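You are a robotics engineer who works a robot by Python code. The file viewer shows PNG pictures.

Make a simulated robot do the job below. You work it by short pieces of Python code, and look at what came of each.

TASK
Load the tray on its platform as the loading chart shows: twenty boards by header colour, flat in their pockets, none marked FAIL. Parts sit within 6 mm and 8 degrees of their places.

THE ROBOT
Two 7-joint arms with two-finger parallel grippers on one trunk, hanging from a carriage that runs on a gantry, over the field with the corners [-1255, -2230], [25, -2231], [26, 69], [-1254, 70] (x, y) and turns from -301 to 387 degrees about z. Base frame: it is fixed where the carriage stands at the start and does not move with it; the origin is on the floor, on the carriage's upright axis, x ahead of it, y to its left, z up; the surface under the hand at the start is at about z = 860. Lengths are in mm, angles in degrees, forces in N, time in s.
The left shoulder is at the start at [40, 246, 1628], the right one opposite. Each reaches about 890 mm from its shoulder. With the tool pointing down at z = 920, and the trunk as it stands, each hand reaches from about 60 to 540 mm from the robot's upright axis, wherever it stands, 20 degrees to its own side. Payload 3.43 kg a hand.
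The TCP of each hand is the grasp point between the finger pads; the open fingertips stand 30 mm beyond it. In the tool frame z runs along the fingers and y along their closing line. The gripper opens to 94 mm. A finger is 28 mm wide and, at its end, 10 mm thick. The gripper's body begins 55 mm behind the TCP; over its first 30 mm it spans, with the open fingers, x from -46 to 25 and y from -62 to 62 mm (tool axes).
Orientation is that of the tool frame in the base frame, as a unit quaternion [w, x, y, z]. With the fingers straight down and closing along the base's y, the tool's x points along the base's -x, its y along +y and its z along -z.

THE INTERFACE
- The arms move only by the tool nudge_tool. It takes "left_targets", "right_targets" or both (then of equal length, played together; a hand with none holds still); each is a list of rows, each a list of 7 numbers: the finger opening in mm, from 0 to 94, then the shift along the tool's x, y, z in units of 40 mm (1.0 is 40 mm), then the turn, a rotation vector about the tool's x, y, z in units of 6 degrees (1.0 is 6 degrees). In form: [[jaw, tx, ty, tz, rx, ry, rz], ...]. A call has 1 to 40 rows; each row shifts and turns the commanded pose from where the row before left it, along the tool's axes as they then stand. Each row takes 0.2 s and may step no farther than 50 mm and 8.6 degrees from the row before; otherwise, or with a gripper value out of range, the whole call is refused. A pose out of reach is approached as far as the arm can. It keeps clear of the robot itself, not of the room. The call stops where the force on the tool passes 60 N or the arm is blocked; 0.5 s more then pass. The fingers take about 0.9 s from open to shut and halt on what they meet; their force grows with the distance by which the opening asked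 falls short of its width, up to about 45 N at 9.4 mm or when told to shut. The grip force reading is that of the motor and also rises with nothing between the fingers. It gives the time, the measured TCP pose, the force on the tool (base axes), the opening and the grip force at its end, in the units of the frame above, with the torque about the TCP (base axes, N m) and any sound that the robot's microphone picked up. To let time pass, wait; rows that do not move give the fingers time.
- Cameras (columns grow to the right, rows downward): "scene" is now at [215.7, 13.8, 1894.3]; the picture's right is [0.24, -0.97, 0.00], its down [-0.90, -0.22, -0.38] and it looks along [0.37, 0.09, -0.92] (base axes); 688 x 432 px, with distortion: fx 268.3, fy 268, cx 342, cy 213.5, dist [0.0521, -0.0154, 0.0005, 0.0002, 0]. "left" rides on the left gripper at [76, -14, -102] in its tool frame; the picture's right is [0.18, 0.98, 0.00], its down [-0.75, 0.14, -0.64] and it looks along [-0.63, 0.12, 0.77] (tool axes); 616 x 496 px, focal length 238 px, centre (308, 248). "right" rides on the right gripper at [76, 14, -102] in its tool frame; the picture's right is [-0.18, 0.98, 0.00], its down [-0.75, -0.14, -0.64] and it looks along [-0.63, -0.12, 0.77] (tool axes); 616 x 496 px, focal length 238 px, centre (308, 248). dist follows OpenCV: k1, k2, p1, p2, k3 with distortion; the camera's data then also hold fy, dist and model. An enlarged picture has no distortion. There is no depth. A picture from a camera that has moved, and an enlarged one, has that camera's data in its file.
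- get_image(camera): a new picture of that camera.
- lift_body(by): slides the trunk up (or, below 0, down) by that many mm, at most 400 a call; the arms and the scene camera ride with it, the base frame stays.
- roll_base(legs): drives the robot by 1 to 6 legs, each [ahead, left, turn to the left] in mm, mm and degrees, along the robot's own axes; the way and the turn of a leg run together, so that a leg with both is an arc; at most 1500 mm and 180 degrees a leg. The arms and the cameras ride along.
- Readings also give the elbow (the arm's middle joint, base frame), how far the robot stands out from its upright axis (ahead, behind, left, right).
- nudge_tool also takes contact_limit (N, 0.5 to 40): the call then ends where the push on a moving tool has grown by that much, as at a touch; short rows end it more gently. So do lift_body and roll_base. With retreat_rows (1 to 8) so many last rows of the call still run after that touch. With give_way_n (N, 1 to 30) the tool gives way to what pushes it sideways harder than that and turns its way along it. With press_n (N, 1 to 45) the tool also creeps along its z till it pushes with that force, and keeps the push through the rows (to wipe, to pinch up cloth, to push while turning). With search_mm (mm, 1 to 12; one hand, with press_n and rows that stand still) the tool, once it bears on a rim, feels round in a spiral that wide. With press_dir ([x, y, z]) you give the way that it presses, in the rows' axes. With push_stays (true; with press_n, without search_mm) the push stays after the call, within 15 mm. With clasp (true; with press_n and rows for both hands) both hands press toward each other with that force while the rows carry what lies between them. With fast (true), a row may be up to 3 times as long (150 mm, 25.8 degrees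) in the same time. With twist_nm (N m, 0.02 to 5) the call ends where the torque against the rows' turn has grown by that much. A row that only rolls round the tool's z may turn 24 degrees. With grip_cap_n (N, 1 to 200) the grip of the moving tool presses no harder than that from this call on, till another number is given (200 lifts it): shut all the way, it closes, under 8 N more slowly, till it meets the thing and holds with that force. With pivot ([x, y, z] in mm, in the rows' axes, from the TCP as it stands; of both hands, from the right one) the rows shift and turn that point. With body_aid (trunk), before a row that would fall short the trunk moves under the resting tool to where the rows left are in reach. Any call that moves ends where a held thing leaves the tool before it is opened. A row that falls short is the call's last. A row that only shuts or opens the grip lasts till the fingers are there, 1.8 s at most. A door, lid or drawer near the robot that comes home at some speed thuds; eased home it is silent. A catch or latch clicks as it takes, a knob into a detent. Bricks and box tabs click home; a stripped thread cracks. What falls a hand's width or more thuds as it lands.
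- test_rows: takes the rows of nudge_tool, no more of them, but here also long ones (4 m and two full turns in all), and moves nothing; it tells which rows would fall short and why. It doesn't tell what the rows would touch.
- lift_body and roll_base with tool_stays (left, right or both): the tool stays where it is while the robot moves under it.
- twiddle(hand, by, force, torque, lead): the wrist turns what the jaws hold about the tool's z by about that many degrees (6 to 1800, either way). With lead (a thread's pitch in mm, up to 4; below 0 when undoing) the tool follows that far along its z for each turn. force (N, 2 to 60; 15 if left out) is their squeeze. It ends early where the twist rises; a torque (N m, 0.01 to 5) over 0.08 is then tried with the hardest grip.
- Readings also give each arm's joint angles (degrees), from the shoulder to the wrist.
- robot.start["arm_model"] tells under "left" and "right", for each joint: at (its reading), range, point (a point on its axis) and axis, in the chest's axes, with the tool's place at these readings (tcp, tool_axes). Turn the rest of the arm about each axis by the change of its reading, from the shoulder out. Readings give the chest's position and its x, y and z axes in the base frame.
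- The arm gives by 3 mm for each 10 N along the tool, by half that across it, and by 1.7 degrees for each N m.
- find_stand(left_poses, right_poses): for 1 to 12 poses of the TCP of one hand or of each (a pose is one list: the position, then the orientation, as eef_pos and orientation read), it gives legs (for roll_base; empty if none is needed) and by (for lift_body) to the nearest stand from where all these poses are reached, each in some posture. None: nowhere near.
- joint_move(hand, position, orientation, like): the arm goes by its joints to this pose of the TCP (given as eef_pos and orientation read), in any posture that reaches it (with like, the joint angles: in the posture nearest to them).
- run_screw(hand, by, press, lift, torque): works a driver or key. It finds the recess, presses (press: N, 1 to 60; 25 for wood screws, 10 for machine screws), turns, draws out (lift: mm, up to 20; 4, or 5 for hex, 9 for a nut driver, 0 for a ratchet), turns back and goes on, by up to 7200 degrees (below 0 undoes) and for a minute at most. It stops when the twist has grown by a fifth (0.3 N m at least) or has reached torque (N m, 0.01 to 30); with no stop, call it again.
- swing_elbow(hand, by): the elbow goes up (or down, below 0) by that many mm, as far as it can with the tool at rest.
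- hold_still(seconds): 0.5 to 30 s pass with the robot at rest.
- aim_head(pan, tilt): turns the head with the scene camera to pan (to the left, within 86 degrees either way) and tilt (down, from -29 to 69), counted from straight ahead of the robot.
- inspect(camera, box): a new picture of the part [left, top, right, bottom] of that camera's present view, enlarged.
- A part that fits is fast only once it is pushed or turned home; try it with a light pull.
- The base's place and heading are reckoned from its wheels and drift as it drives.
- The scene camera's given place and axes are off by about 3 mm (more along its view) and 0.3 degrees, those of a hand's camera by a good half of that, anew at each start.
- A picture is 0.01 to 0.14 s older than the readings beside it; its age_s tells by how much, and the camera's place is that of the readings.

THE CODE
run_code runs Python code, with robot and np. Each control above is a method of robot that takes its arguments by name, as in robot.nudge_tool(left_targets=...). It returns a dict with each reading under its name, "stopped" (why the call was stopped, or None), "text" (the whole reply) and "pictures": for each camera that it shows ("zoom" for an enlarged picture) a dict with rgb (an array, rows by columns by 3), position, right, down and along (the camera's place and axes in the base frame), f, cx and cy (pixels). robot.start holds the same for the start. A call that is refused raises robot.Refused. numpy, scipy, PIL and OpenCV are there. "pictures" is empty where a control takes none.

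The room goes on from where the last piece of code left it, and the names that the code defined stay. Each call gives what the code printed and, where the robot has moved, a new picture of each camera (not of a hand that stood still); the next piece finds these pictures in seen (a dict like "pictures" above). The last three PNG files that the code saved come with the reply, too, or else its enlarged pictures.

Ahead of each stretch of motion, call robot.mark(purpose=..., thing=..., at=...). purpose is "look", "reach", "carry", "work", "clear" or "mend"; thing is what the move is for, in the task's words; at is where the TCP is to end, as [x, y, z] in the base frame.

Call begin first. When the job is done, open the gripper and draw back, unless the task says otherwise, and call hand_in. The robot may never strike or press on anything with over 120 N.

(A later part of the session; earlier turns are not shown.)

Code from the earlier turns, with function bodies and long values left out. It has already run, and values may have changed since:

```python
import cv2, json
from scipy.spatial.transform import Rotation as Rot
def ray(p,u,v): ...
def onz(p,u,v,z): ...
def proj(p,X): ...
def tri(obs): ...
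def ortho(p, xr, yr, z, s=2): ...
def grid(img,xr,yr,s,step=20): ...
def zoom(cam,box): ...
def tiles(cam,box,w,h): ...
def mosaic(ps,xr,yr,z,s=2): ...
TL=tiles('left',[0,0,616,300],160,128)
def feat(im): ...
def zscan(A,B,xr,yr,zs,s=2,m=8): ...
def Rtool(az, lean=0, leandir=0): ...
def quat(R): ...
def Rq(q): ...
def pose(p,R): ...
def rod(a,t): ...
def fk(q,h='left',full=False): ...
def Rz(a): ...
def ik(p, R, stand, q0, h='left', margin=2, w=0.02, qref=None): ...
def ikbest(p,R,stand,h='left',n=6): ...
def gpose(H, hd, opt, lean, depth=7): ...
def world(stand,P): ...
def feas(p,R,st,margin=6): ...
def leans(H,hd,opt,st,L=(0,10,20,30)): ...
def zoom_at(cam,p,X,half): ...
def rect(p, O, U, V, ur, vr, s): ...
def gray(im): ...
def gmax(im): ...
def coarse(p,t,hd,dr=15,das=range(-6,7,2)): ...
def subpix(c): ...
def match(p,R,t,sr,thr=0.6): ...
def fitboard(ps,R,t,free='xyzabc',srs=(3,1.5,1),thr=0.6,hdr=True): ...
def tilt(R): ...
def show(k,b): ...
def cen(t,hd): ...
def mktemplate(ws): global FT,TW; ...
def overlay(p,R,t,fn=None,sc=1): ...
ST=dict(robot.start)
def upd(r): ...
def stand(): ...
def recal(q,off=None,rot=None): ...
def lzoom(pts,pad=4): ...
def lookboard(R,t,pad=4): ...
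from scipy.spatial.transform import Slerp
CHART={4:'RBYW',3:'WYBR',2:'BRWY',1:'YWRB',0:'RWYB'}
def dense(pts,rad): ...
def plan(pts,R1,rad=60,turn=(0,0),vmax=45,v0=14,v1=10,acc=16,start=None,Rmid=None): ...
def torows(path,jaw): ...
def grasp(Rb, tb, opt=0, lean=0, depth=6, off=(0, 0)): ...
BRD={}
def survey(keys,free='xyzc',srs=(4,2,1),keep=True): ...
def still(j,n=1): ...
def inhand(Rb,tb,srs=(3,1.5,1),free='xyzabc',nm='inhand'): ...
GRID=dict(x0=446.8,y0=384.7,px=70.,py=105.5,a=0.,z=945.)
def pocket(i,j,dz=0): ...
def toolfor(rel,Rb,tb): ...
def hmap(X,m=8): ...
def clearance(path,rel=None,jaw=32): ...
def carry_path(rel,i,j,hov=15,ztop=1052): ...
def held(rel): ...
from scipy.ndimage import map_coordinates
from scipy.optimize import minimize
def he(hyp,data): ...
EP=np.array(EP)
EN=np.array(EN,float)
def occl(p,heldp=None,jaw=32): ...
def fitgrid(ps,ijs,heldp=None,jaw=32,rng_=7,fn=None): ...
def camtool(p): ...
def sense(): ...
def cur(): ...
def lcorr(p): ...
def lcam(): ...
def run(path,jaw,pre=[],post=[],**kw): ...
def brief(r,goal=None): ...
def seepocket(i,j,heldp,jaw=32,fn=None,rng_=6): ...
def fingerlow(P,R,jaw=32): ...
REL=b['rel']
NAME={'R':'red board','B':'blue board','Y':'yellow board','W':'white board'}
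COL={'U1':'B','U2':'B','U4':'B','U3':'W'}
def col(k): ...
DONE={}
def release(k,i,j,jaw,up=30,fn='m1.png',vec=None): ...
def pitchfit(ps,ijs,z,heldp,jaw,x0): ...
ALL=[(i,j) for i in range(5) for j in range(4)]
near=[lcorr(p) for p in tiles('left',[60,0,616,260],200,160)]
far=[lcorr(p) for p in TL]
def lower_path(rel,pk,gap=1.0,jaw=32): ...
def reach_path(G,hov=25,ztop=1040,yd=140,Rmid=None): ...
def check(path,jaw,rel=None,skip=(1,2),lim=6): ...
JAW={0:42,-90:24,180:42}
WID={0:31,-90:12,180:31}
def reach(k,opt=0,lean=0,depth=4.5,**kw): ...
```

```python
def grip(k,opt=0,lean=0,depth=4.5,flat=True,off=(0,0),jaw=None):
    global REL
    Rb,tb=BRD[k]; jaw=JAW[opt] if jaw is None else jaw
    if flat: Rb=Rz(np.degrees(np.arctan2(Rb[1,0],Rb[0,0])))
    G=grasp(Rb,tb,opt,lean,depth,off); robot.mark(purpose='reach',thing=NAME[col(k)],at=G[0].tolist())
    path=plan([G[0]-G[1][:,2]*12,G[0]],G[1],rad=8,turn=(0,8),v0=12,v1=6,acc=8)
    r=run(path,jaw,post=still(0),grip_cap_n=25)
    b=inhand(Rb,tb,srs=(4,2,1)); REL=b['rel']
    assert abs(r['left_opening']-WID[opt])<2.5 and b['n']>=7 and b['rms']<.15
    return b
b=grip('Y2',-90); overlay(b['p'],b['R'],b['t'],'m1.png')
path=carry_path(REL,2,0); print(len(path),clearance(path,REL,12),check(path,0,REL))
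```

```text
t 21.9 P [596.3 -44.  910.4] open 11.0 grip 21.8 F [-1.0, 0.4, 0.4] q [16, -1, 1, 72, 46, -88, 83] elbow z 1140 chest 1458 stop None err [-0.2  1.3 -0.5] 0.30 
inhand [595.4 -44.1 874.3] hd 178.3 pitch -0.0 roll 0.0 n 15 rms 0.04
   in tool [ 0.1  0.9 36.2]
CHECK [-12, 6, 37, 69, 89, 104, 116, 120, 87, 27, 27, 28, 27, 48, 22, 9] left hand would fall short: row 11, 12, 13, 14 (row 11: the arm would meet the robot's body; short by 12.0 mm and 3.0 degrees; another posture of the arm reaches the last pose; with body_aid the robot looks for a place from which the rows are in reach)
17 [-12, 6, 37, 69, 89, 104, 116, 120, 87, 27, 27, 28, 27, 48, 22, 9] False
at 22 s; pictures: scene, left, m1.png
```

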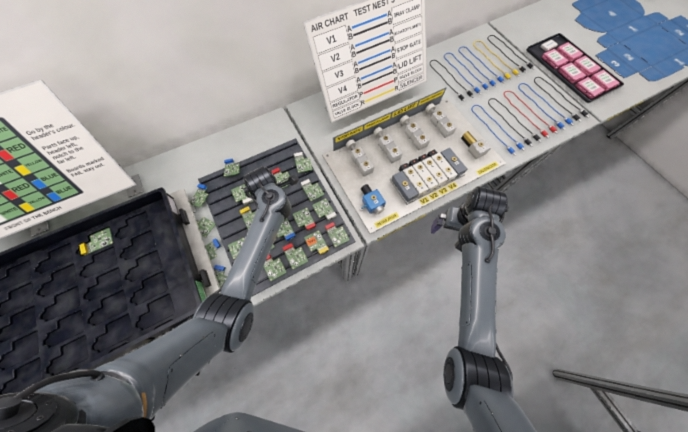

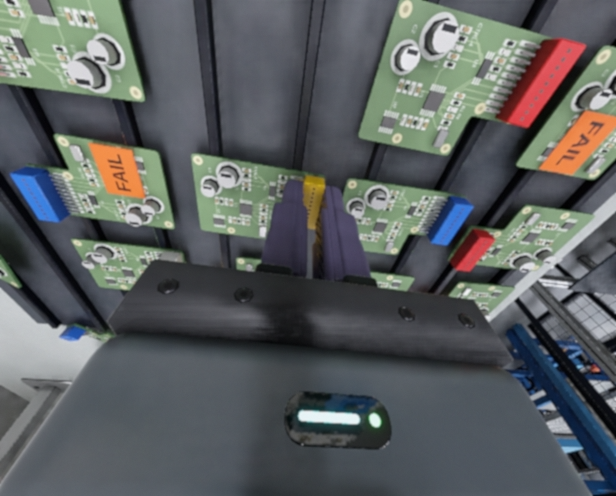

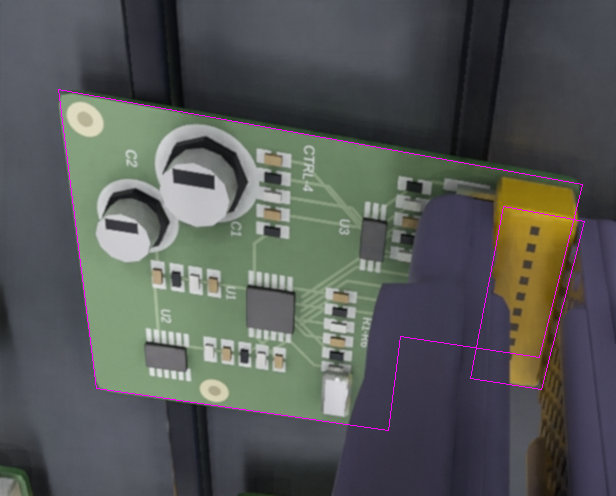

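```python
def carry_path(rel,i,j,hov=15,ztop=1050,bow=0,turn=(35,40),tip=0):
    P,R=cur(); T=toolfor(rel,*pocket(i,j,hov+2)); E=T[0]
    ztop=ztop+(E[2]-hov-2-GRID['z']-36)
    f=lambda y: P[0]+(E[0]-P[0])*np.clip((y-P[1])/(E[1]-P[1]),0,1)
    pts=([P+[0,0,70],[f(120)+bow*.8,120,ztop]] if P[1]<70 else [[P[0],P[1],ztop]])
    if bow: pts+=[[f(270)+bow,270,ztop]]
    pts+=[[E[0],E[1],ztop] if j==0 else [f(E[1]-25),E[1]-25,ztop],E]
    Rm=None
    if tip:
        Rm=Slerp([0,1],Rot.from_matrix([R,T[1]]))(.5).as_matrix(); Rm=Rot.from_euler('y',-tip,degrees=True).as_matrix()@Rm
    return plan(pts,T[1],rad=55,turn=turn,Rmid=Rm)
for kw in [dict(),dict(bow=20),dict(bow=40),dict(bow=70),dict(ztop=1040),dict(tip=8),dict(turn=(35,250)),dict(turn=(200,20))]:
    path=carry_path(REL,2,0,**kw); print(kw,len(path),robot.test_rows(left_targets=torows(path,0))['text'][:150])
st=stand(); q=np.array(ST['left_joint angles'])
for P,R in carry_path(REL,2,0):
    q,e,a=ik(P,R,st,q); print(P,np.round(q),round(e,1),world(st,fk(q,full=True)[2][3]))
```

```text
{} 17 left hand would fall short: row 11, 12, 13, 14 (row 11: the arm would meet the robot's body; short by 12.0 mm and 3.0 degrees; another posture of the 
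{'bow': 20} 17 left hand would fall short: row 11, 12, 13, 14 (row 11: the arm would meet the robot's body; short by 12.0 mm and 3.0 degrees; another posture of the 
{'bow': 40} 17 left hand would fall short: row 12, 13, 14 (row 12: the arm would meet the robot's body; short by 40.0 mm and 8.0 degrees; another posture of the arm 
{'bow': 70} 17 left hand would fall short: row 12, 13, 14 (row 12: the arm would meet the robot's body; short by 41.0 mm and 8.0 degrees; another posture of the arm 
{'ztop': 1040} 17 left hand would fall short: row 12, 13, 14 (row 12: the arm would meet the robot's body; short by 38.0 mm and 8.0 degrees; another posture of the arm 
{'tip': 8} 17 left hand would fall short: row 12, 13, 14 (row 12: the arm would meet the robot's body; short by 39.0 mm and 8.0 degrees; another posture of the arm 
{'turn': (35, 250)} 21 left hand would fall short: row 13, 14, 15, 16, 17, 18 (row 13: the arm would meet the robot's body; short by 18.0 mm and 5.0 degrees; another posture
{'turn': (200, 20)} 20 left hand would fall short: row 14, 15, 16, 17 (row 14: the arm would meet the robot's body; short by 21.0 mm and 7.0 degrees; another posture of the 
[596.3 -44.  910.4] [ 16.  -1.   2.  72.  46. -88.  83.] 0.0 [ 306.   133.9 1141.3]
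[596.3 -44.  925.2] [ 16.   1.  -1.  75.  48. -91.  84.] 0.0 [ 310.5  141.9 1140.5]
[596.3 -39.6 955. ] [ 15.   5.  -5.  81.  49. -98.  85.] 0.0 [ 320.9  161.6 1139.4]
[595.9 -15.  989.5] [  12.   10.   -7.   89.   46. -105.   83.] 0.0 [ 328.3  195.2 1137.4]
[ 595.4   23.3 1009. ] [   8.   13.   -3.   97.   44. -109.   76.] 0.0 [ 323.4  225.7 1134.6]
[ 595.    57.9 1023.8] [   4.   15.    1.  102.   41. -112.   67.] 0.0 [ 315.6  247.5 1133.1]
[ 594.5   90.  1036.4] [   1.   11.   11.  107.   28. -113.   63.] 0.0 [ 292.7  248.8 1127.1]
[ 594.1  121.6 1044.9] [   2.    2.   26.  111.    2. -113.   65.] 0.5 [ 261.6  213.4 1120.4]
[ 593.7  153.4 1049.3] [   1.    1.   32.  113.   -0. -113.   54.] 1.8 [ 253.6  215.4 1119.4]
[ 593.2  185.5 1050.2] [   0.    0.   37.  114.   -0. -113.   41.] 2.2 [ 249.   219.  1118.8]
[ 592.8  218.5 1050.2] [  -0.   -0.   42.  114.   -0. -113.   28.] 2.2 [ 246.9  221.8 1118.6]
[ 592.3  253.5 1050.2] [   0.    0.   47.  114.   -0. -113.   15.] 2.1 [ 247.6  224.6 1118.7]
[ 591.8  292.2 1050.2] [   1.    1.   53.  113.   -0. -113.    2.] 2.0 [ 251.9  228.5 1119.2]
[ 591.2  336.1 1050. ] [   1.    2.   59.  111.   -0. -113.  -12.] 1.7 [ 260.6  235.2 1120.4]
[ 590.7  374.9 1036.4] [   3.    4.   65.  107.   -2. -112.  -21.] 0.0 [ 270.5  239.7 1122.1]
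[ 590.5  386.1 1011. ] [   2.    3.   67.  104.   -2. -107.  -22.] 0.0 [ 267.8  240.5 1121.7]
[590.5 386.6 998.2] [   2.    3.   67.  102.   -2. -105.  -22.] 0.0 [ 265.4  240.  1121.3]
at 22 s; pictures: scene
```

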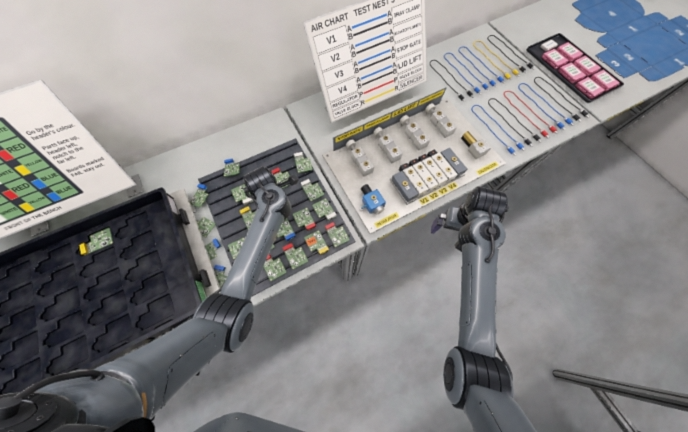

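```python
robot.mark(purpose='carry',thing='yellow board',at=[590,387,976])
r=upd(robot.lift_body(by=45)); sense(); brief(r)
def carry_path(rel,i,j,hov=15,ztop=1050,bow=0,turn=(35,40),tip=0):
    P,R=cur(); T=toolfor(rel,*pocket(i,j,hov+2)); E=T[0]
    ztop=ztop+(E[2]-hov-2-GRID['z']-36); lifted=P[2]>945
    f=lambda y: P[0]+(E[0]-P[0])*np.clip((y-P[1])/(E[1]-P[1]),0,1)
    pts=(([] if lifted else [P+[0,0,70]])+[[f(120)+bow*.8,120,ztop]] if P[1]<70 else [[P[0],P[1],ztop]])
    if bow: pts+=[[f(270)+bow,270,ztop]]
    pts+=[[E[0],E[1],ztop] if j==0 else [f(E[1]-25),E[1]-25,ztop],E]
    Rm=None
    if tip:
        Rm=Slerp([0,1],Rot.from_matrix([R,T[1]]))(.5).as_matrix(); Rm=Rot.from_euler('y',-tip,degrees=True).as_matrix()@Rm
    return plan(pts,T[1],rad=55,turn=(0,turn[1]) if lifted else turn,Rmid=Rm)
def carry(k,i,j,w=32,**kw):
    global REL
    assert CHART[i][3-j]==col(k) and (i,j) not in DONE
    path=carry_path(REL,i,j,**kw); assert check(path,0,REL)
    robot.mark(purpose='carry',thing=NAME[col(k)],at=(path[-1][0]-[0,0,23]).tolist()); r=run(path,0)
    assert r['stopped'] is None
    return atpocket(i,j,w)
def atpocket(i,j,w=32):
    global REL
    b=inhand(*held(REL),srs=(4,2,1)); assert b['n']>=7 and b['rms']<.15; REL=b['rel']
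    pk=seepocket(i,j,(b['R'],b['t']),w,fn='m2.png'); print('   board - pocket',b['t']-pk[1]); return pk
def lower(i,j,pk,w=32):
    global REL
    assert pk[2]>0.45
    pk=(Rz(90.1),pk[1]); old=REL
    r=run(lower_path(REL,pk,jaw=w),0)
    b=inhand(*held(REL)); REL=b['rel']; pk=seepocket(i,j,(b['R'],b['t']),w,fn='m2.png',rng_=3); d=b['t']-pk[1]; print('   in pocket',d,'yaw %.1f'%(b['hd']-90))
    return abs(d[0])<2.3 and abs(d[1])<2.3 and d[2]<-1.5 and abs(b['hd']-90)<2 and max(np.abs(tilt(b['R'])))<2.5
pk=carry('Y2',2,0,13)
```

```text
t 23.1 P [596.2 -43.8 956.7] open 11.0 grip 22.1 F [-0.2, -0.5, -0.2] q [16, 0, 1, 73, 46, -89, 84] elbow z 1182 chest 1500 stop None 
CHECK [32, 41, 58, 78, 96, 110, 117, 85, 25, 25, 26, 25, 48, 22, 9] left hand would fall short: row 11, 12, 13 (row 11: the arm would meet the robot's body; short by 13.0 mm and 3.0 degrees; another posture of the arm reaches the last pose; with body_aid the robot looks for a place from which the rows are in reach)
Traceback (most recent call last):
  File "code34", line 33, in <module>
    pk=carry('Y2',2,0,13)
  File "code34", line 18, in carry
    path=carry_path(REL,i,j,**kw); assert check(path,0,REL)
                                          ~~~~~^^^^^^^^^^^^
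AssertionError
at 23 s; pictures: scene, right, left
```

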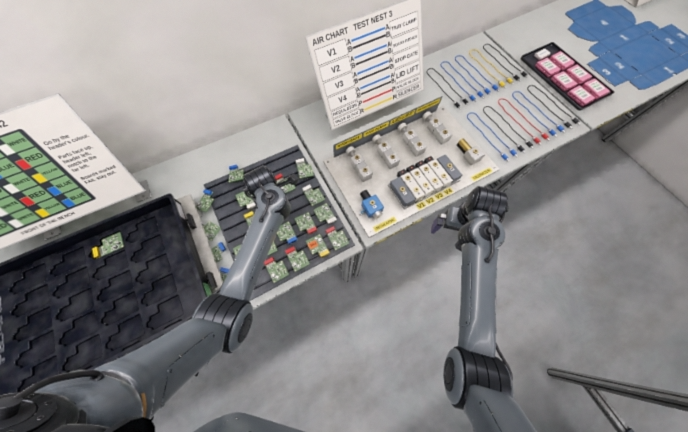

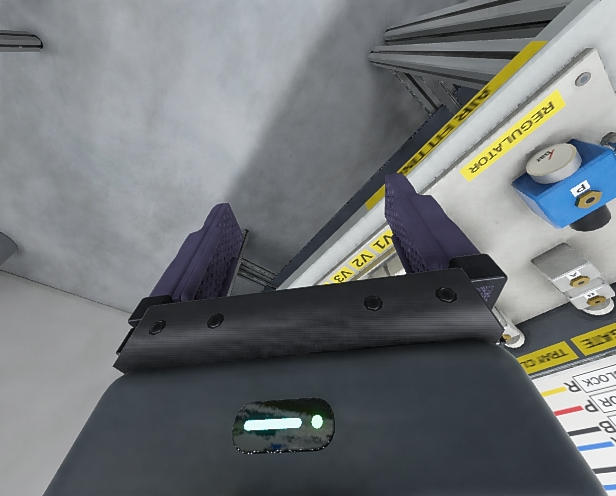

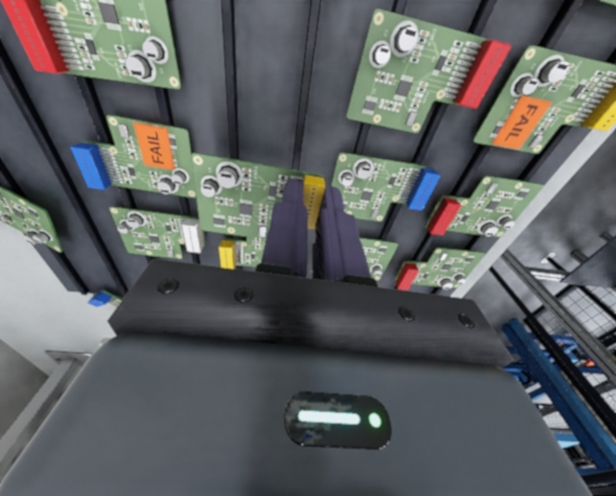

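```python
def T_(path): 
    t=robot.test_rows(left_targets=torows(path,0))['text']; return t.replace('left hand would fall short: ','')[:120]
P,R=cur()
for x in (590,660,730):
    for az in (90,45,0):
        path=plan([[(x+P[0])/2,120,1050],[x,387,1050],[x,387,998]],Rtool(az),rad=55,turn=(0,40)); print(x,az,len(path),T_(path))
for az in (90,0):
    for z in (1000,1100):
        path=plan([[590,120,z],[590,387,z]],Rtool(az),rad=55,turn=(0,40)); print('z',z,az,len(path),T_(path))
print([ (np.round(p).tolist()) for p,_ in carry_path(REL,2,0)])
```

```text
590 90 14 every row is in reach
590 45 14 every row is in reach
590 0 16 row 11, 12, 13 (row 11: the arm would meet the robot's body; short by 9.0 mm and 2.0 degrees; another posture of the arm
660 90 15 every row is in reach
660 45 15 every row is in reach
660 0 16 row 12, 13 (row 12: the arm would meet the robot's body; short by 33.0 mm and 6.0 degrees; another posture of the arm re
730 90 15 every row is in reach
730 45 15 every row is in reach
730 0 17 every row is in reach
z 1000 90 13 every row is in reach
z 1100 90 14 every row is in reach
z 1000 0 16 every row is in reach
z 1100 0 16 row 10, 11, 12, 13, 14, 15 (row 10: the arm would meet the robot's body; short by 6.0 mm and 1.0 degrees; another postur
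[[596.0, -44.0, 957.0], [596.0, -31.0, 964.0], [596.0, -4.0, 979.0], [595.0, 32.0, 1000.0], [595.0, 65.0, 1019.0], [594.0, 95.0, 1034.0], [594.0, 126.0, 1044.0], [594.0, 157.0, 1049.0], [593.0, 188.0, 1050.0], [593.0, 220.0, 1050.0], [592.0, 254.0, 1050.0], [592.0, 292.0, 1050.0], [591.0, 335.0, 1050.0], [591.0, 375.0, 1037.0], [591.0, 386.0, 1011.0], [591.0, 387.0, 998.0]]
at 23 s; pictures: scene
```

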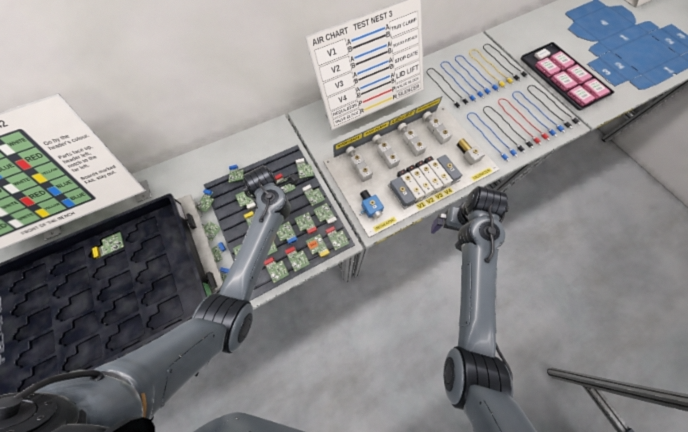

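```python
def carry_path(rel,i,j,hov=15,ztop=1046,bow=0,turn=(35,40),tip=0):
    P,R=cur(); T=toolfor(rel,*pocket(i,j,hov+2)); E=T[0]
    ztop=ztop+(E[2]-hov-2-GRID['z']-36); lifted=P[2]>945
    f=lambda y: P[0]+(E[0]-P[0])*np.clip((y-P[1])/(E[1]-P[1]),0,1)
    pts=(([] if lifted else [P+[0,0,70]])+[[f(120)+bow*.8,120,ztop]] if P[1]<70 else [[P[0],P[1],ztop]])
    if bow: pts+=[[f(270)+bow,270,ztop]]
    pts+=[[E[0],E[1]-10,ztop] if j==0 else [f(E[1]-25),E[1]-25,ztop],E]
    path=plan(pts,T[1],rad=55,turn=turn,vmax=43 if tip else 45)
    if tip: path=tipped(path,tip,E[2]+8,ztop)
    return path
def tipped(path,tip,z0,z1):
    st=stand(); sh=world(st,np.array([40,246.,0])); out=[path[0]]
    for P,R in path[1:-1]:
        a=tip*np.clip((P[2]-z0)/(z1-z0),0,1); d=P-sh; d[2]=0; d/=np.linalg.norm(d)
        out.append((P,Rot.from_rotvec(np.array([d[1],-d[0],0])*np.radians(a)).as_matrix()@R))
    return out+[path[-1]]
for kw in [dict(turn=(0,0)),dict(turn=(150,0)),dict(turn=(300,0)),dict(turn=(0,40),tip=4),dict(turn=(0,40),tip=7),dict(turn=(0,20),tip=10)]:
    path=carry_path(REL,2,0,**kw); rows=np.array(torows(path,0)); print(kw,len(path),T_(path),np.linalg.norm(rows[:,4:],axis=1).max()*6,clearance(path,REL,12))
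```

```text
{'turn': (0, 0)} 16 row 12, 13 (row 12: the arm would meet the robot's body; short by 39.0 mm and 7.0 degrees; another posture of the arm re 7.397357622749381 [32, 40, 55, 75, 93, 107, 113, 81, 21, 21, 22, 21, 43, 21, 9]
{'turn': (150, 0)} 18 row 14, 15 (row 14: the arm would meet the robot's body; short by 16.0 mm and 5.0 degrees; another posture of the arm re 7.663047987582745 [32, 41, 57, 77, 97, 112, 81, 21, 21, 21, 21, 22, 22, 21, 45, 22, 9]
{'turn': (300, 0)} 21 row 17, 18, 19 (row 17: the arm would meet the robot's body; short by 7.0 mm and 4.0 degrees; another posture of the arm 7.5934261857506975 [32, 41, 56, 77, 97, 112, 21, 21, 22, 22, 22, 22, 57, 57, 56, 53, 48, 38, 22, 9]
{'turn': (0, 40), 'tip': 4} 16 row 12 (row 12: the arm would meet the robot's body; short by 20.0 mm and 3.0 degrees; another posture of the arm reache 7.880662397097403 [32, 41, 57, 76, 93, 106, 111, 82, 22, 20, 21, 20, 43, 22, 9]
{'turn': (0, 40), 'tip': 7} 16 every row is in reach 8.15997584842655 [32, 41, 57, 76, 92, 105, 109, 82, 22, 20, 20, 19, 42, 21, 9]
{'turn': (0, 20), 'tip': 10} 16 every row is in reach 8.482014003602764 [32, 41, 56, 75, 92, 106, 107, 82, 23, 19, 20, 18, 40, 21, 9]
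at 23 s; pictures: scene
```

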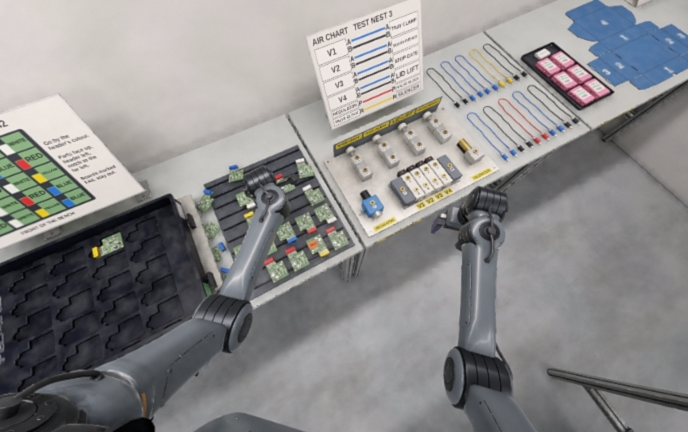

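```python
pk=carry('Y2',2,0,13,turn=(0,40),tip=8)
```

```text
t 26.6 P [588.  386.2 994.9] open 11.0 grip 21.9 F [0.0, -0.4, -0.5] q [0, 2, 64, 96, 7, -99, -29] elbow z 1162 chest 1500 stop None err [-2.6 -0.4 -3.3] 0.36 
inhand [587.8 387.  958.7] hd 90.1 pitch -0.2 roll 0.3 n 15 rms 0.04
   in tool [ 0.1  0.9 36.1]
grid d [-1.07, -0.03, -1.11, 0.36] score 0.82 n 607
   board - pocket [-1.6 -0.4 14.9]
at 27 s; pictures: scene, left, m2.png
```

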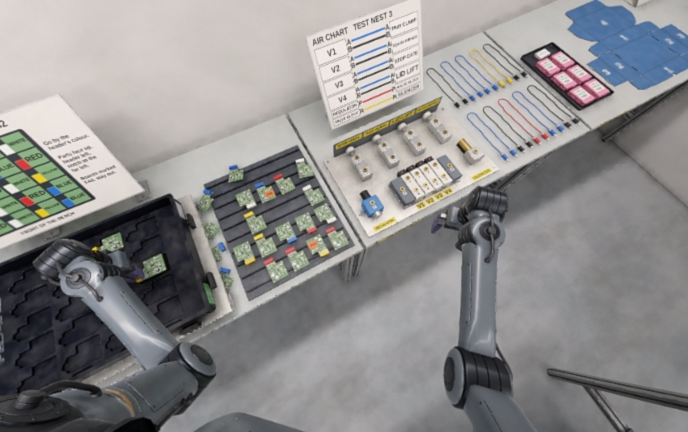

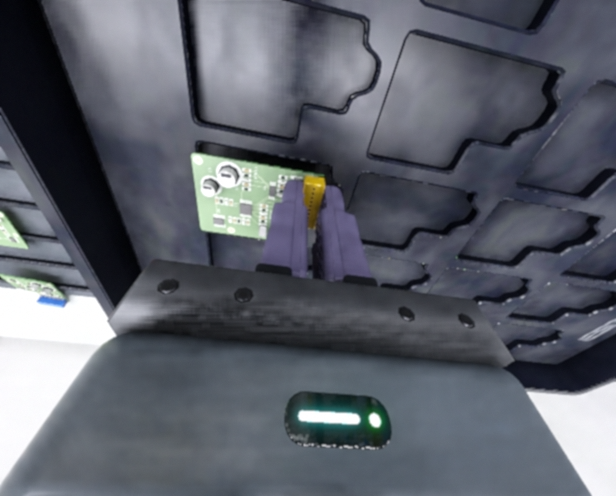

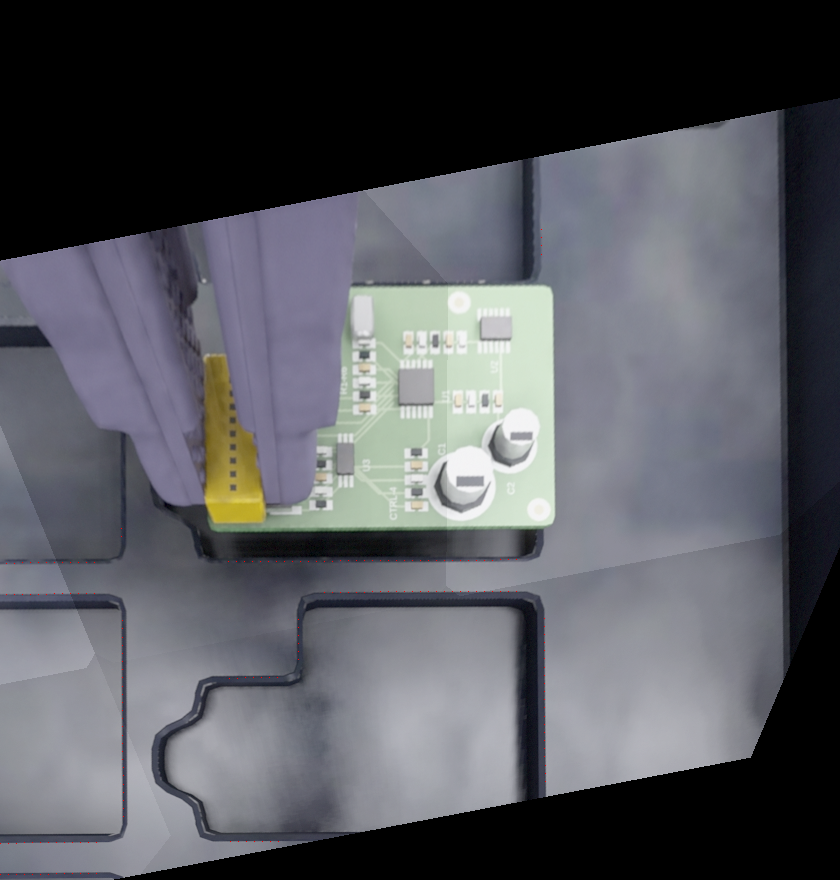

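```python
ok=lower(2,0,pk,13); print(ok)
if ok: release('Y2',2,0,20,up=22)
```

```text
board above floor at release 3.6
t 27.7 P [591.  386.  975.9] open 11.0 grip 22.7 F [-0.4, -0.3, -1.1] q [0, 2, 64, 93, 7, -95, -29] elbow z 1162 chest 1500 stop None err [ 1.6 -0.5  0.8] 0.19 
inhand [591.1 387.  939.7] hd 89.9 pitch 0.1 roll -0.0 n 15 rms 0.03
   in tool [ 0.   0.9 36.2]
grid d [-0.3, -0.29, -0.49, 0.14] score 0.85 n 488
   in pocket [ 0.9 -0.2 -4.8] yaw -0.1
True
t 29.0 P [588.9 387.4 997.8] open 20.1 grip 0.1 F [-0.1, 0.1, -0.2] q [0, 3, 64, 96, 7, -98, -29] elbow z 1162 chest 1500 stop None err [-2.1  1.4 -0.2] 0.10 
seated [589.7 387.9 935.8] hd 90.0 pitch -0.1 roll 0.1 n 15 rms 0.03
grid d [-1.85, 0.62, -0.62, 0.17] score 0.84 n 623
   off [ 1.1 -0.2 -8.6] yaw 0.0
at 29 s; pictures: scene, left, m2.png, m1.png
```

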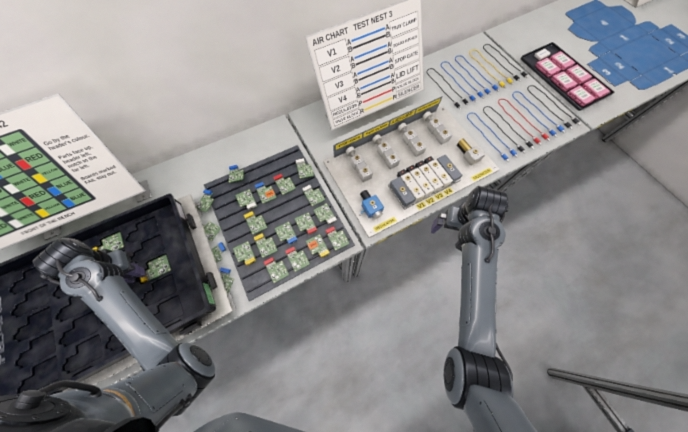

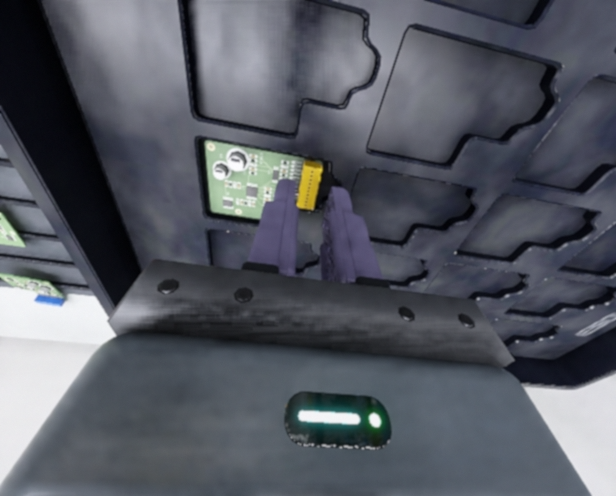

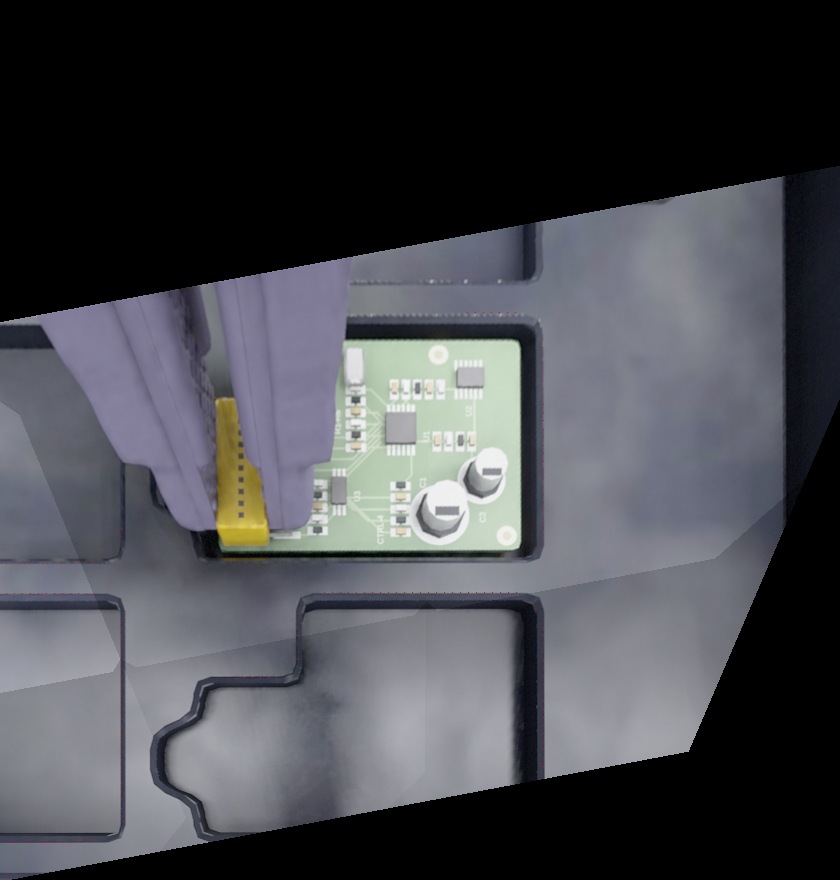

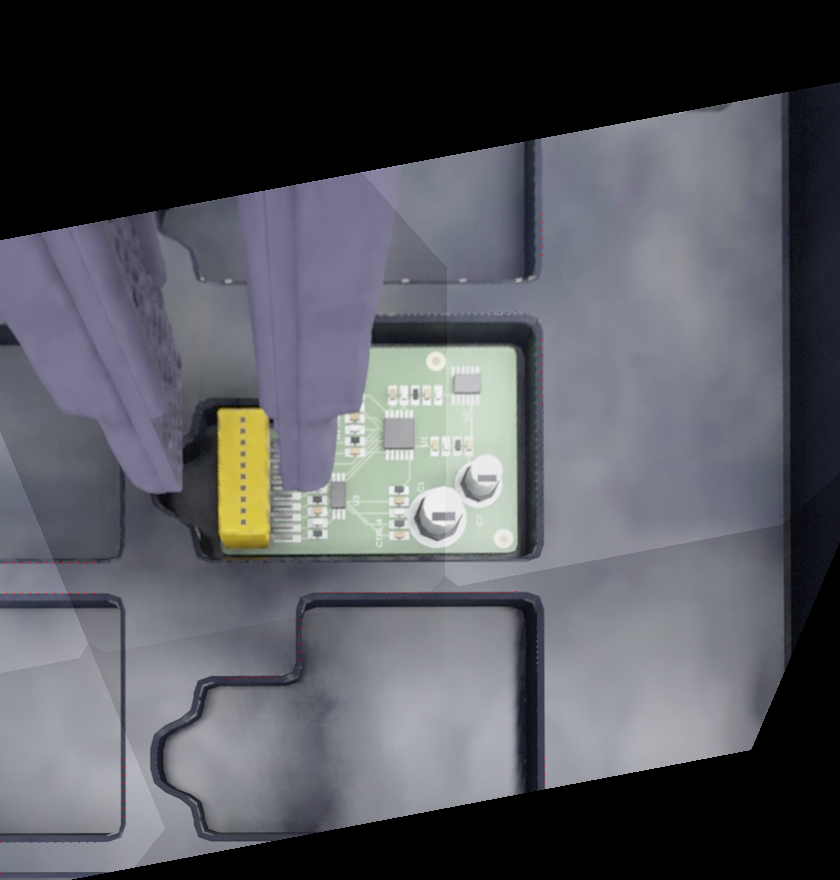

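```python
GRID.update(x0=450.,y0=387.6,z=944.8)
def legal(path):
    rows=np.array(torows(path,0)); return len(rows)<=40 and np.linalg.norm(rows[:,4:],axis=1).max()*6<8.55 and np.linalg.norm(rows[:,1:4],axis=1).max()*40<49.8
def check(path,jaw,rel=None,skip=(1,2),lim=6,say=True):
    c=clearance(path,rel,jaw if jaw else 32)
    if not legal(path):
        if say: print('rows too long')
        return False
    t=robot.test_rows(left_targets=torows(path,jaw))['text']
    ok=min(c[skip[0]:len(c)-skip[1]])>=lim and t.startswith('every row')
    if not ok and say: print('CHECK',c,t[:140])
    return ok
def reach(k,opt=0,lean=0,depth=4.5,jaw=None,off=(0,0),minn=8,**kw):
    G=grasp(*BRD[k],opt,lean,depth,off); p0=reach_path(G,**kw); jaw=JAW[opt] if jaw is None else jaw
    for tip in(0,5,8,12):
        path=tipped(p0,tip,985,1035) if tip else p0
        if check(path,jaw,say=tip==12): break
    else: raise RuntimeError('no path')
    robot.mark(purpose='reach',thing=NAME[col(k)],at=G[0].tolist()); r=run(path,jaw); assert r['stopped'] is None
    R0,t0=BRD[k]; p=lookboard(R0,t0,8); b=fitboard([p],R0,t0,'xyzabc',srs=(6,3,1.5,1)); show(k,b)
    if b: overlay(p,b['R'],b['t'],'m0.png')
    assert b and b['n']>=minn and b['rms']<0.15
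    BRD[k]=(b['R'],b['t']); return b
def carry(k,i,j,w=32,**kw):
    assert CHART[i][3-j]==col(k) and (i,j) not in DONE
    for tip in(0,5,8,12):
        path=carry_path(REL,i,j,tip=tip,**kw)
        if check(path,0,REL,say=tip==12): break
    else: raise RuntimeError('no path')
    print('tip',tip,'rows',len(path)-1)
    robot.mark(purpose='carry',thing=NAME[col(k)],at=(path[-1][0]-[0,0,23]).tolist()); r=run(path,0)
    assert r['stopped'] is None
    return atpocket(i,j,w)
def finish(k,i,j,opt=0,**kw):
    w=WID[opt]+1; pk=carry(k,i,j,w,**kw)
    ok=lower(i,j,pk,w); assert ok
    return release(k,i,j,w+8,up=22)
def job(k,i,j,opt=0,lean=0):
    assert CHART[i][3-j]==col(k) and (i,j) not in DONE
    reach(k,opt,lean); grip(k,opt,lean); return finish(k,i,j,opt)
job('Y1',3,2);
```

```text
t 32.0 P [664.5  49.4 938.5] open 42.1 grip 0.2 F [0.0, 0.3, 0.4] q [15, 4, 19, 71, 14, -86, 9] elbow z 1183 chest 1500 stop None err [ 3.  -1.1  1.6] 0.30 
Y1 [666.   51.6 875.5] hd -0.2 pitch -0.2 roll -0.1 n 18 rms 0.03
t 34.0 P [665.   51.4 911.8] open 30.0 grip 21.8 F [-0.2, 0.0, 0.3] q [17, 4, 20, 64, 13, -82, 8] elbow z 1186 chest 1500 stop None err [-1.  -0.2  0. ] 0.42 
inhand [664.4  51.6 875.1] hd -0.3 pitch -0.5 roll -0.2 n 17 rms 0.03
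   in tool [ 0.4  0.1 36.7]
tip 0 rows 18
t 38.0 P [658.6 598.5 995.8] open 30.0 grip 22.2 F [-0.1, -0.1, -1.1] q [10, 37, 78, 46, 28, -84, 24] elbow z 1252 chest 1500 stop None err [-1.8 -0.3 -2.7] 0.14 
inhand [658.3 598.3 959.3] hd 90.1 pitch 0.2 roll -0.1 n 17 rms 0.03
   in tool [ 0.3  0.1 36.5]
grid d [0.83, 0.27, -1.36, 0.11] score 0.73 n 613
   board - pocket [-2.5 -0.6 15.9]
board above floor at release 3.4
t 39.1 P [660.9 599.2 974.9] open 30.0 grip 22.1 F [-0.2, 1.0, -0.3] q [12, 39, 80, 39, 26, -79, 25] elbow z 1263 chest 1500 stop None err [-0.3 -0.1  0.1] 0.47 
inhand [660.6 598.6 938.4] hd 90.0 pitch -0.4 roll -0.0 n 17 rms 0.03
   in tool [ 0.3  0.1 36.5]
grid d [0.54, 0.73, -0.61, 0.12] score 0.71 n 522
   in pocket [ 0.1 -0.8 -5.8] yaw 0.0
t 40.6 P [660.6 599.1 996.4] open 40.0 grip 0.0 F [-0.6, 0.7, -0.2] q [11, 38, 78, 45, 28, -84, 24] elbow z 1257 chest 1500 stop None err [-0.3 -0.  -0.5] 0.12 
seated [659.9 598.3 935.3] hd 90.1 pitch 0.0 roll 0.0 n 18 rms 0.03
grid d [-0.02, -0.29, -1.58, 0.2] score 0.74 n 674
   off [-0.  -0.  -7.9] yaw 0.1
at 41 s; pictures: scene, left, m0.png, m2.png, m1.png
```

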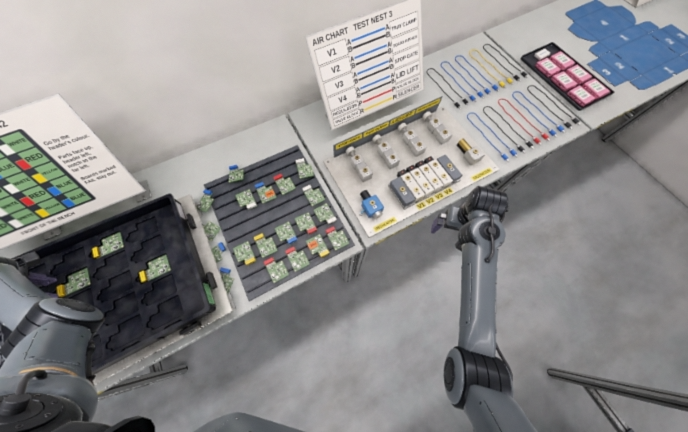

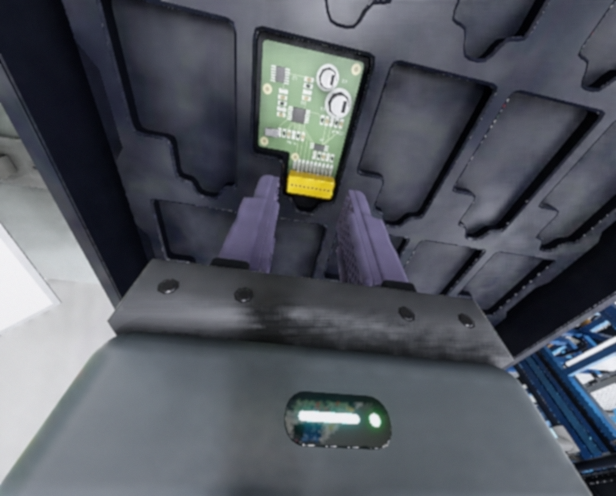

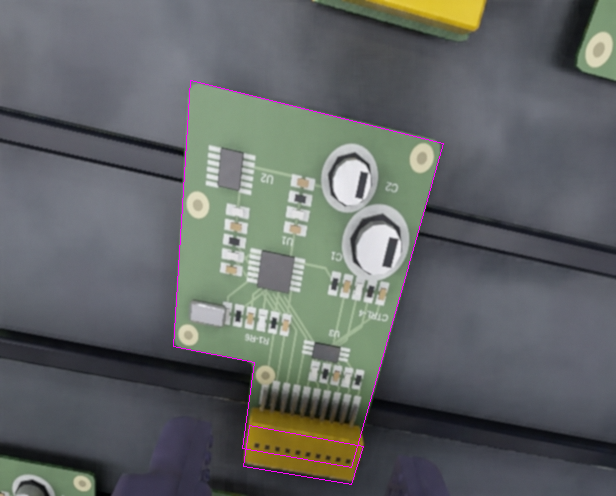

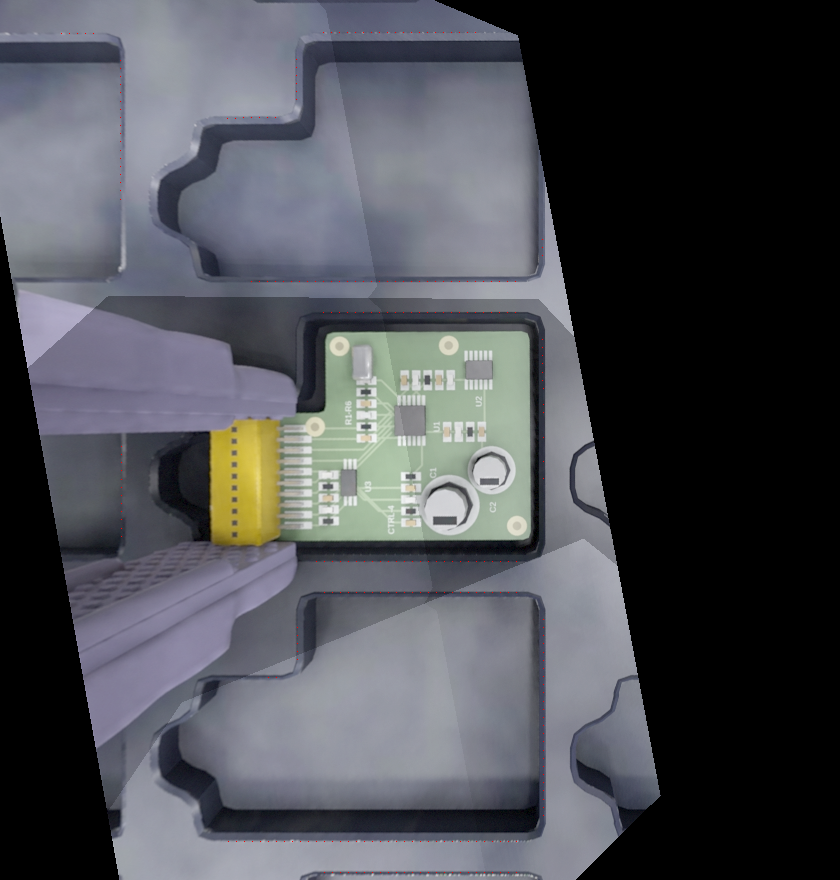

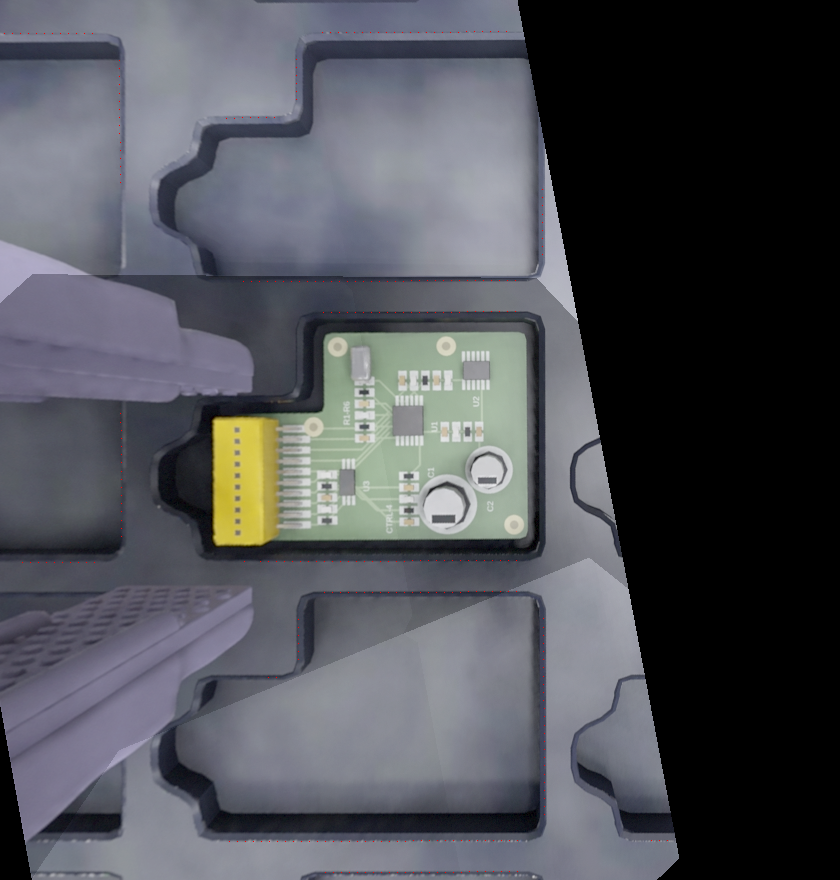

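```python
for k in('Y4','Y5','B1','R2','R3','R4','R5'): BRD[k]=(BRD[k][0],BRD[k][1]+[2,0,0])
job('W1',1,2,-90); job('Y5',1,3);
```

```text
t 44.4 P [693.1  30.4 937.8] open 23.8 grip 0.1 F [-0.2, 0.1, 0.2] q [28, 2, 22, 54, 44, -78, 68] elbow z 1216 chest 1500 stop None err [1.5 1.  0.5] 0.42 
W1 [691.1  32.  875.8] hd 179.2 pitch 0.2 roll 0.1 n 14 rms 0.02
t 46.5 P [691.3  30.8 911.4] open 11.1 grip 22.1 F [-0.6, 0.3, 0.1] q [29, 2, 26, 49, 40, -73, 69] elbow z 1218 chest 1500 stop None err [ 0.2 -1.2 -0.6] 0.55 
inhand [690.5  30.3 875. ] hd 178.6 pitch 0.0 roll 0.2 n 15 rms 0.03
   in tool [ 0.3  0.9 36.4]
tip 0 rows 18
t 52.8 P [ 517.6  597.9 1001.7] open 11.1 grip 22.3 F [0.4, 0.0, 0.5] q [45, 46, 128, 68, 76, -26, -168] elbow z 1333 chest 1501 stop None err [-2.8  0.1  3.5] 0.34 
inhand [517.1 598.8 963.7] hd 90.4 pitch 0.3 roll 2.3 n 15 rms 0.02
   in tool [ 0.5  1.  38. ]
grid d [0.91, 1.38, 0.19, 0.15] score 0.68 n 828
   board - pocket [-3.8 -1.1 18.7]
board above floor at release 2.2
t 53.9 P [519.8 598.5 976.3] open 11.1 grip 21.8 F [0.2, -0.7, -0.6] q [40, 44, 130, 64, 74, -31, -164] elbow z 1318 chest 1501 stop None err [-0.1 -0.6 -0.5] 0.24 
inhand [521.  599.4 938. ] hd 89.8 pitch -0.0 roll -0.1 n 15 rms 0.03
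   in tool [ 0.3  1.  38.3]
grid d [-0.78, 1.18, -0.07, 0.14] score 0.71 n 660
   in pocket [ 1.7 -0.4 -6.7] yaw -0.2
t 55.4 P [ 519.6  597.5 1000.8] open 21.1 grip 0.1 F [0.0, 0.3, 0.4] q [42, 45, 126, 67, 77, -32, -167] elbow z 1325 chest 1501 stop None err [-0.2 -1.   2.5] 0.19 
seated [520.7 598.5 938.2] hd 89.8 pitch -0.0 roll 0.1 n 15 rms 0.03
grid d [-0.86, -0.42, 1.29, 0.12] score 0.67 n 785
   off [ 1.6  0.3 -7.8] yaw -0.2
t 59.1 P [571.9  52.3 933.3] open 41.9 grip 0.0 F [-0.3, 0.3, 0.5] q [75, -19, 128, 85, 47, -11, -115] elbow z 1395 chest 1499 stop None err [ 2.4  0.3 -2.7] 0.17 
Y5 [571.8  51.2 875.1] hd -1.0 pitch -0.3 roll -0.3 n 18 rms 0.03
t 60.9 P [571.7  51.2 911.7] open 29.9 grip 22.9 F [0.0, 1.1, -0.2] q [72, -17, 128, 80, 44, -10, -114] elbow z 1381 chest 1502 stop None err [-0.1  0.   0.3] 0.18 
inhand [570.2  51.3 874.3] hd -0.6 pitch -0.2 roll -0.3 n 17 rms 0.03
   in tool [ 1.6  0.1 37.4]
tip 5 rows 20
t 66.0 P [ 518.5  705.5 1000.9] open 29.9 grip 21.9 F [0.3, -0.4, 0.4] q [11, 62, 148, 26, 71, -28, -59] elbow z 1355 chest 1502 stop None err [-1.8  0.   1.6] 0.28 
inhand [518.2 704.4 963.4] hd 89.8 pitch 0.3 roll 0.1 n 17 rms 0.03
   in tool [ 1.5  0.2 37.5]
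grid d [-2.19, 1.24, -0.84, 0.08] score 0.76 n 368
   board - pocket [ 0.4 -1.  19.4]
board above floor at release 2.3
t 67.7 P [519.6 705.7 975.7] open 29.9 grip 22.7 F [0.0, -0.7, -0.1] q [2, 60, 147, 17, 65, -34, -47] elbow z 1349 chest 1500 stop None err [ 1.6 -1.   0.4] 0.27 
inhand [519.6 704.4 938.2] hd 90.2 pitch 0.1 roll -0.1 n 18 rms 0.03
   in tool [ 1.5  0.2 37.5]
grid d [-0.34, 1.26, -1.53, -0.12] score 0.75 n 411
   in pocket [-0.1 -1.  -5.1] yaw 0.2
t 69.2 P [519.2 707.2 997.1] open 39.8 grip 0.1 F [-0.3, -0.8, 0.1] q [10, 61, 144, 25, 70, -32, -55] elbow z 1349 chest 1501 stop None err [-0.4  1.5 -0.6] 0.16 
seated [517.6 705.7 935.8] hd 90.4 pitch 0.1 roll 0.2 n 18 rms 0.03
grid d [-1.95, 1.65, -1.18, 0.14] score 0.77 n 464
   off [-0.5 -0.  -7.8] yaw 0.4
at 69 s; pictures: scene, left, m0.png, m2.png, m1.png
```

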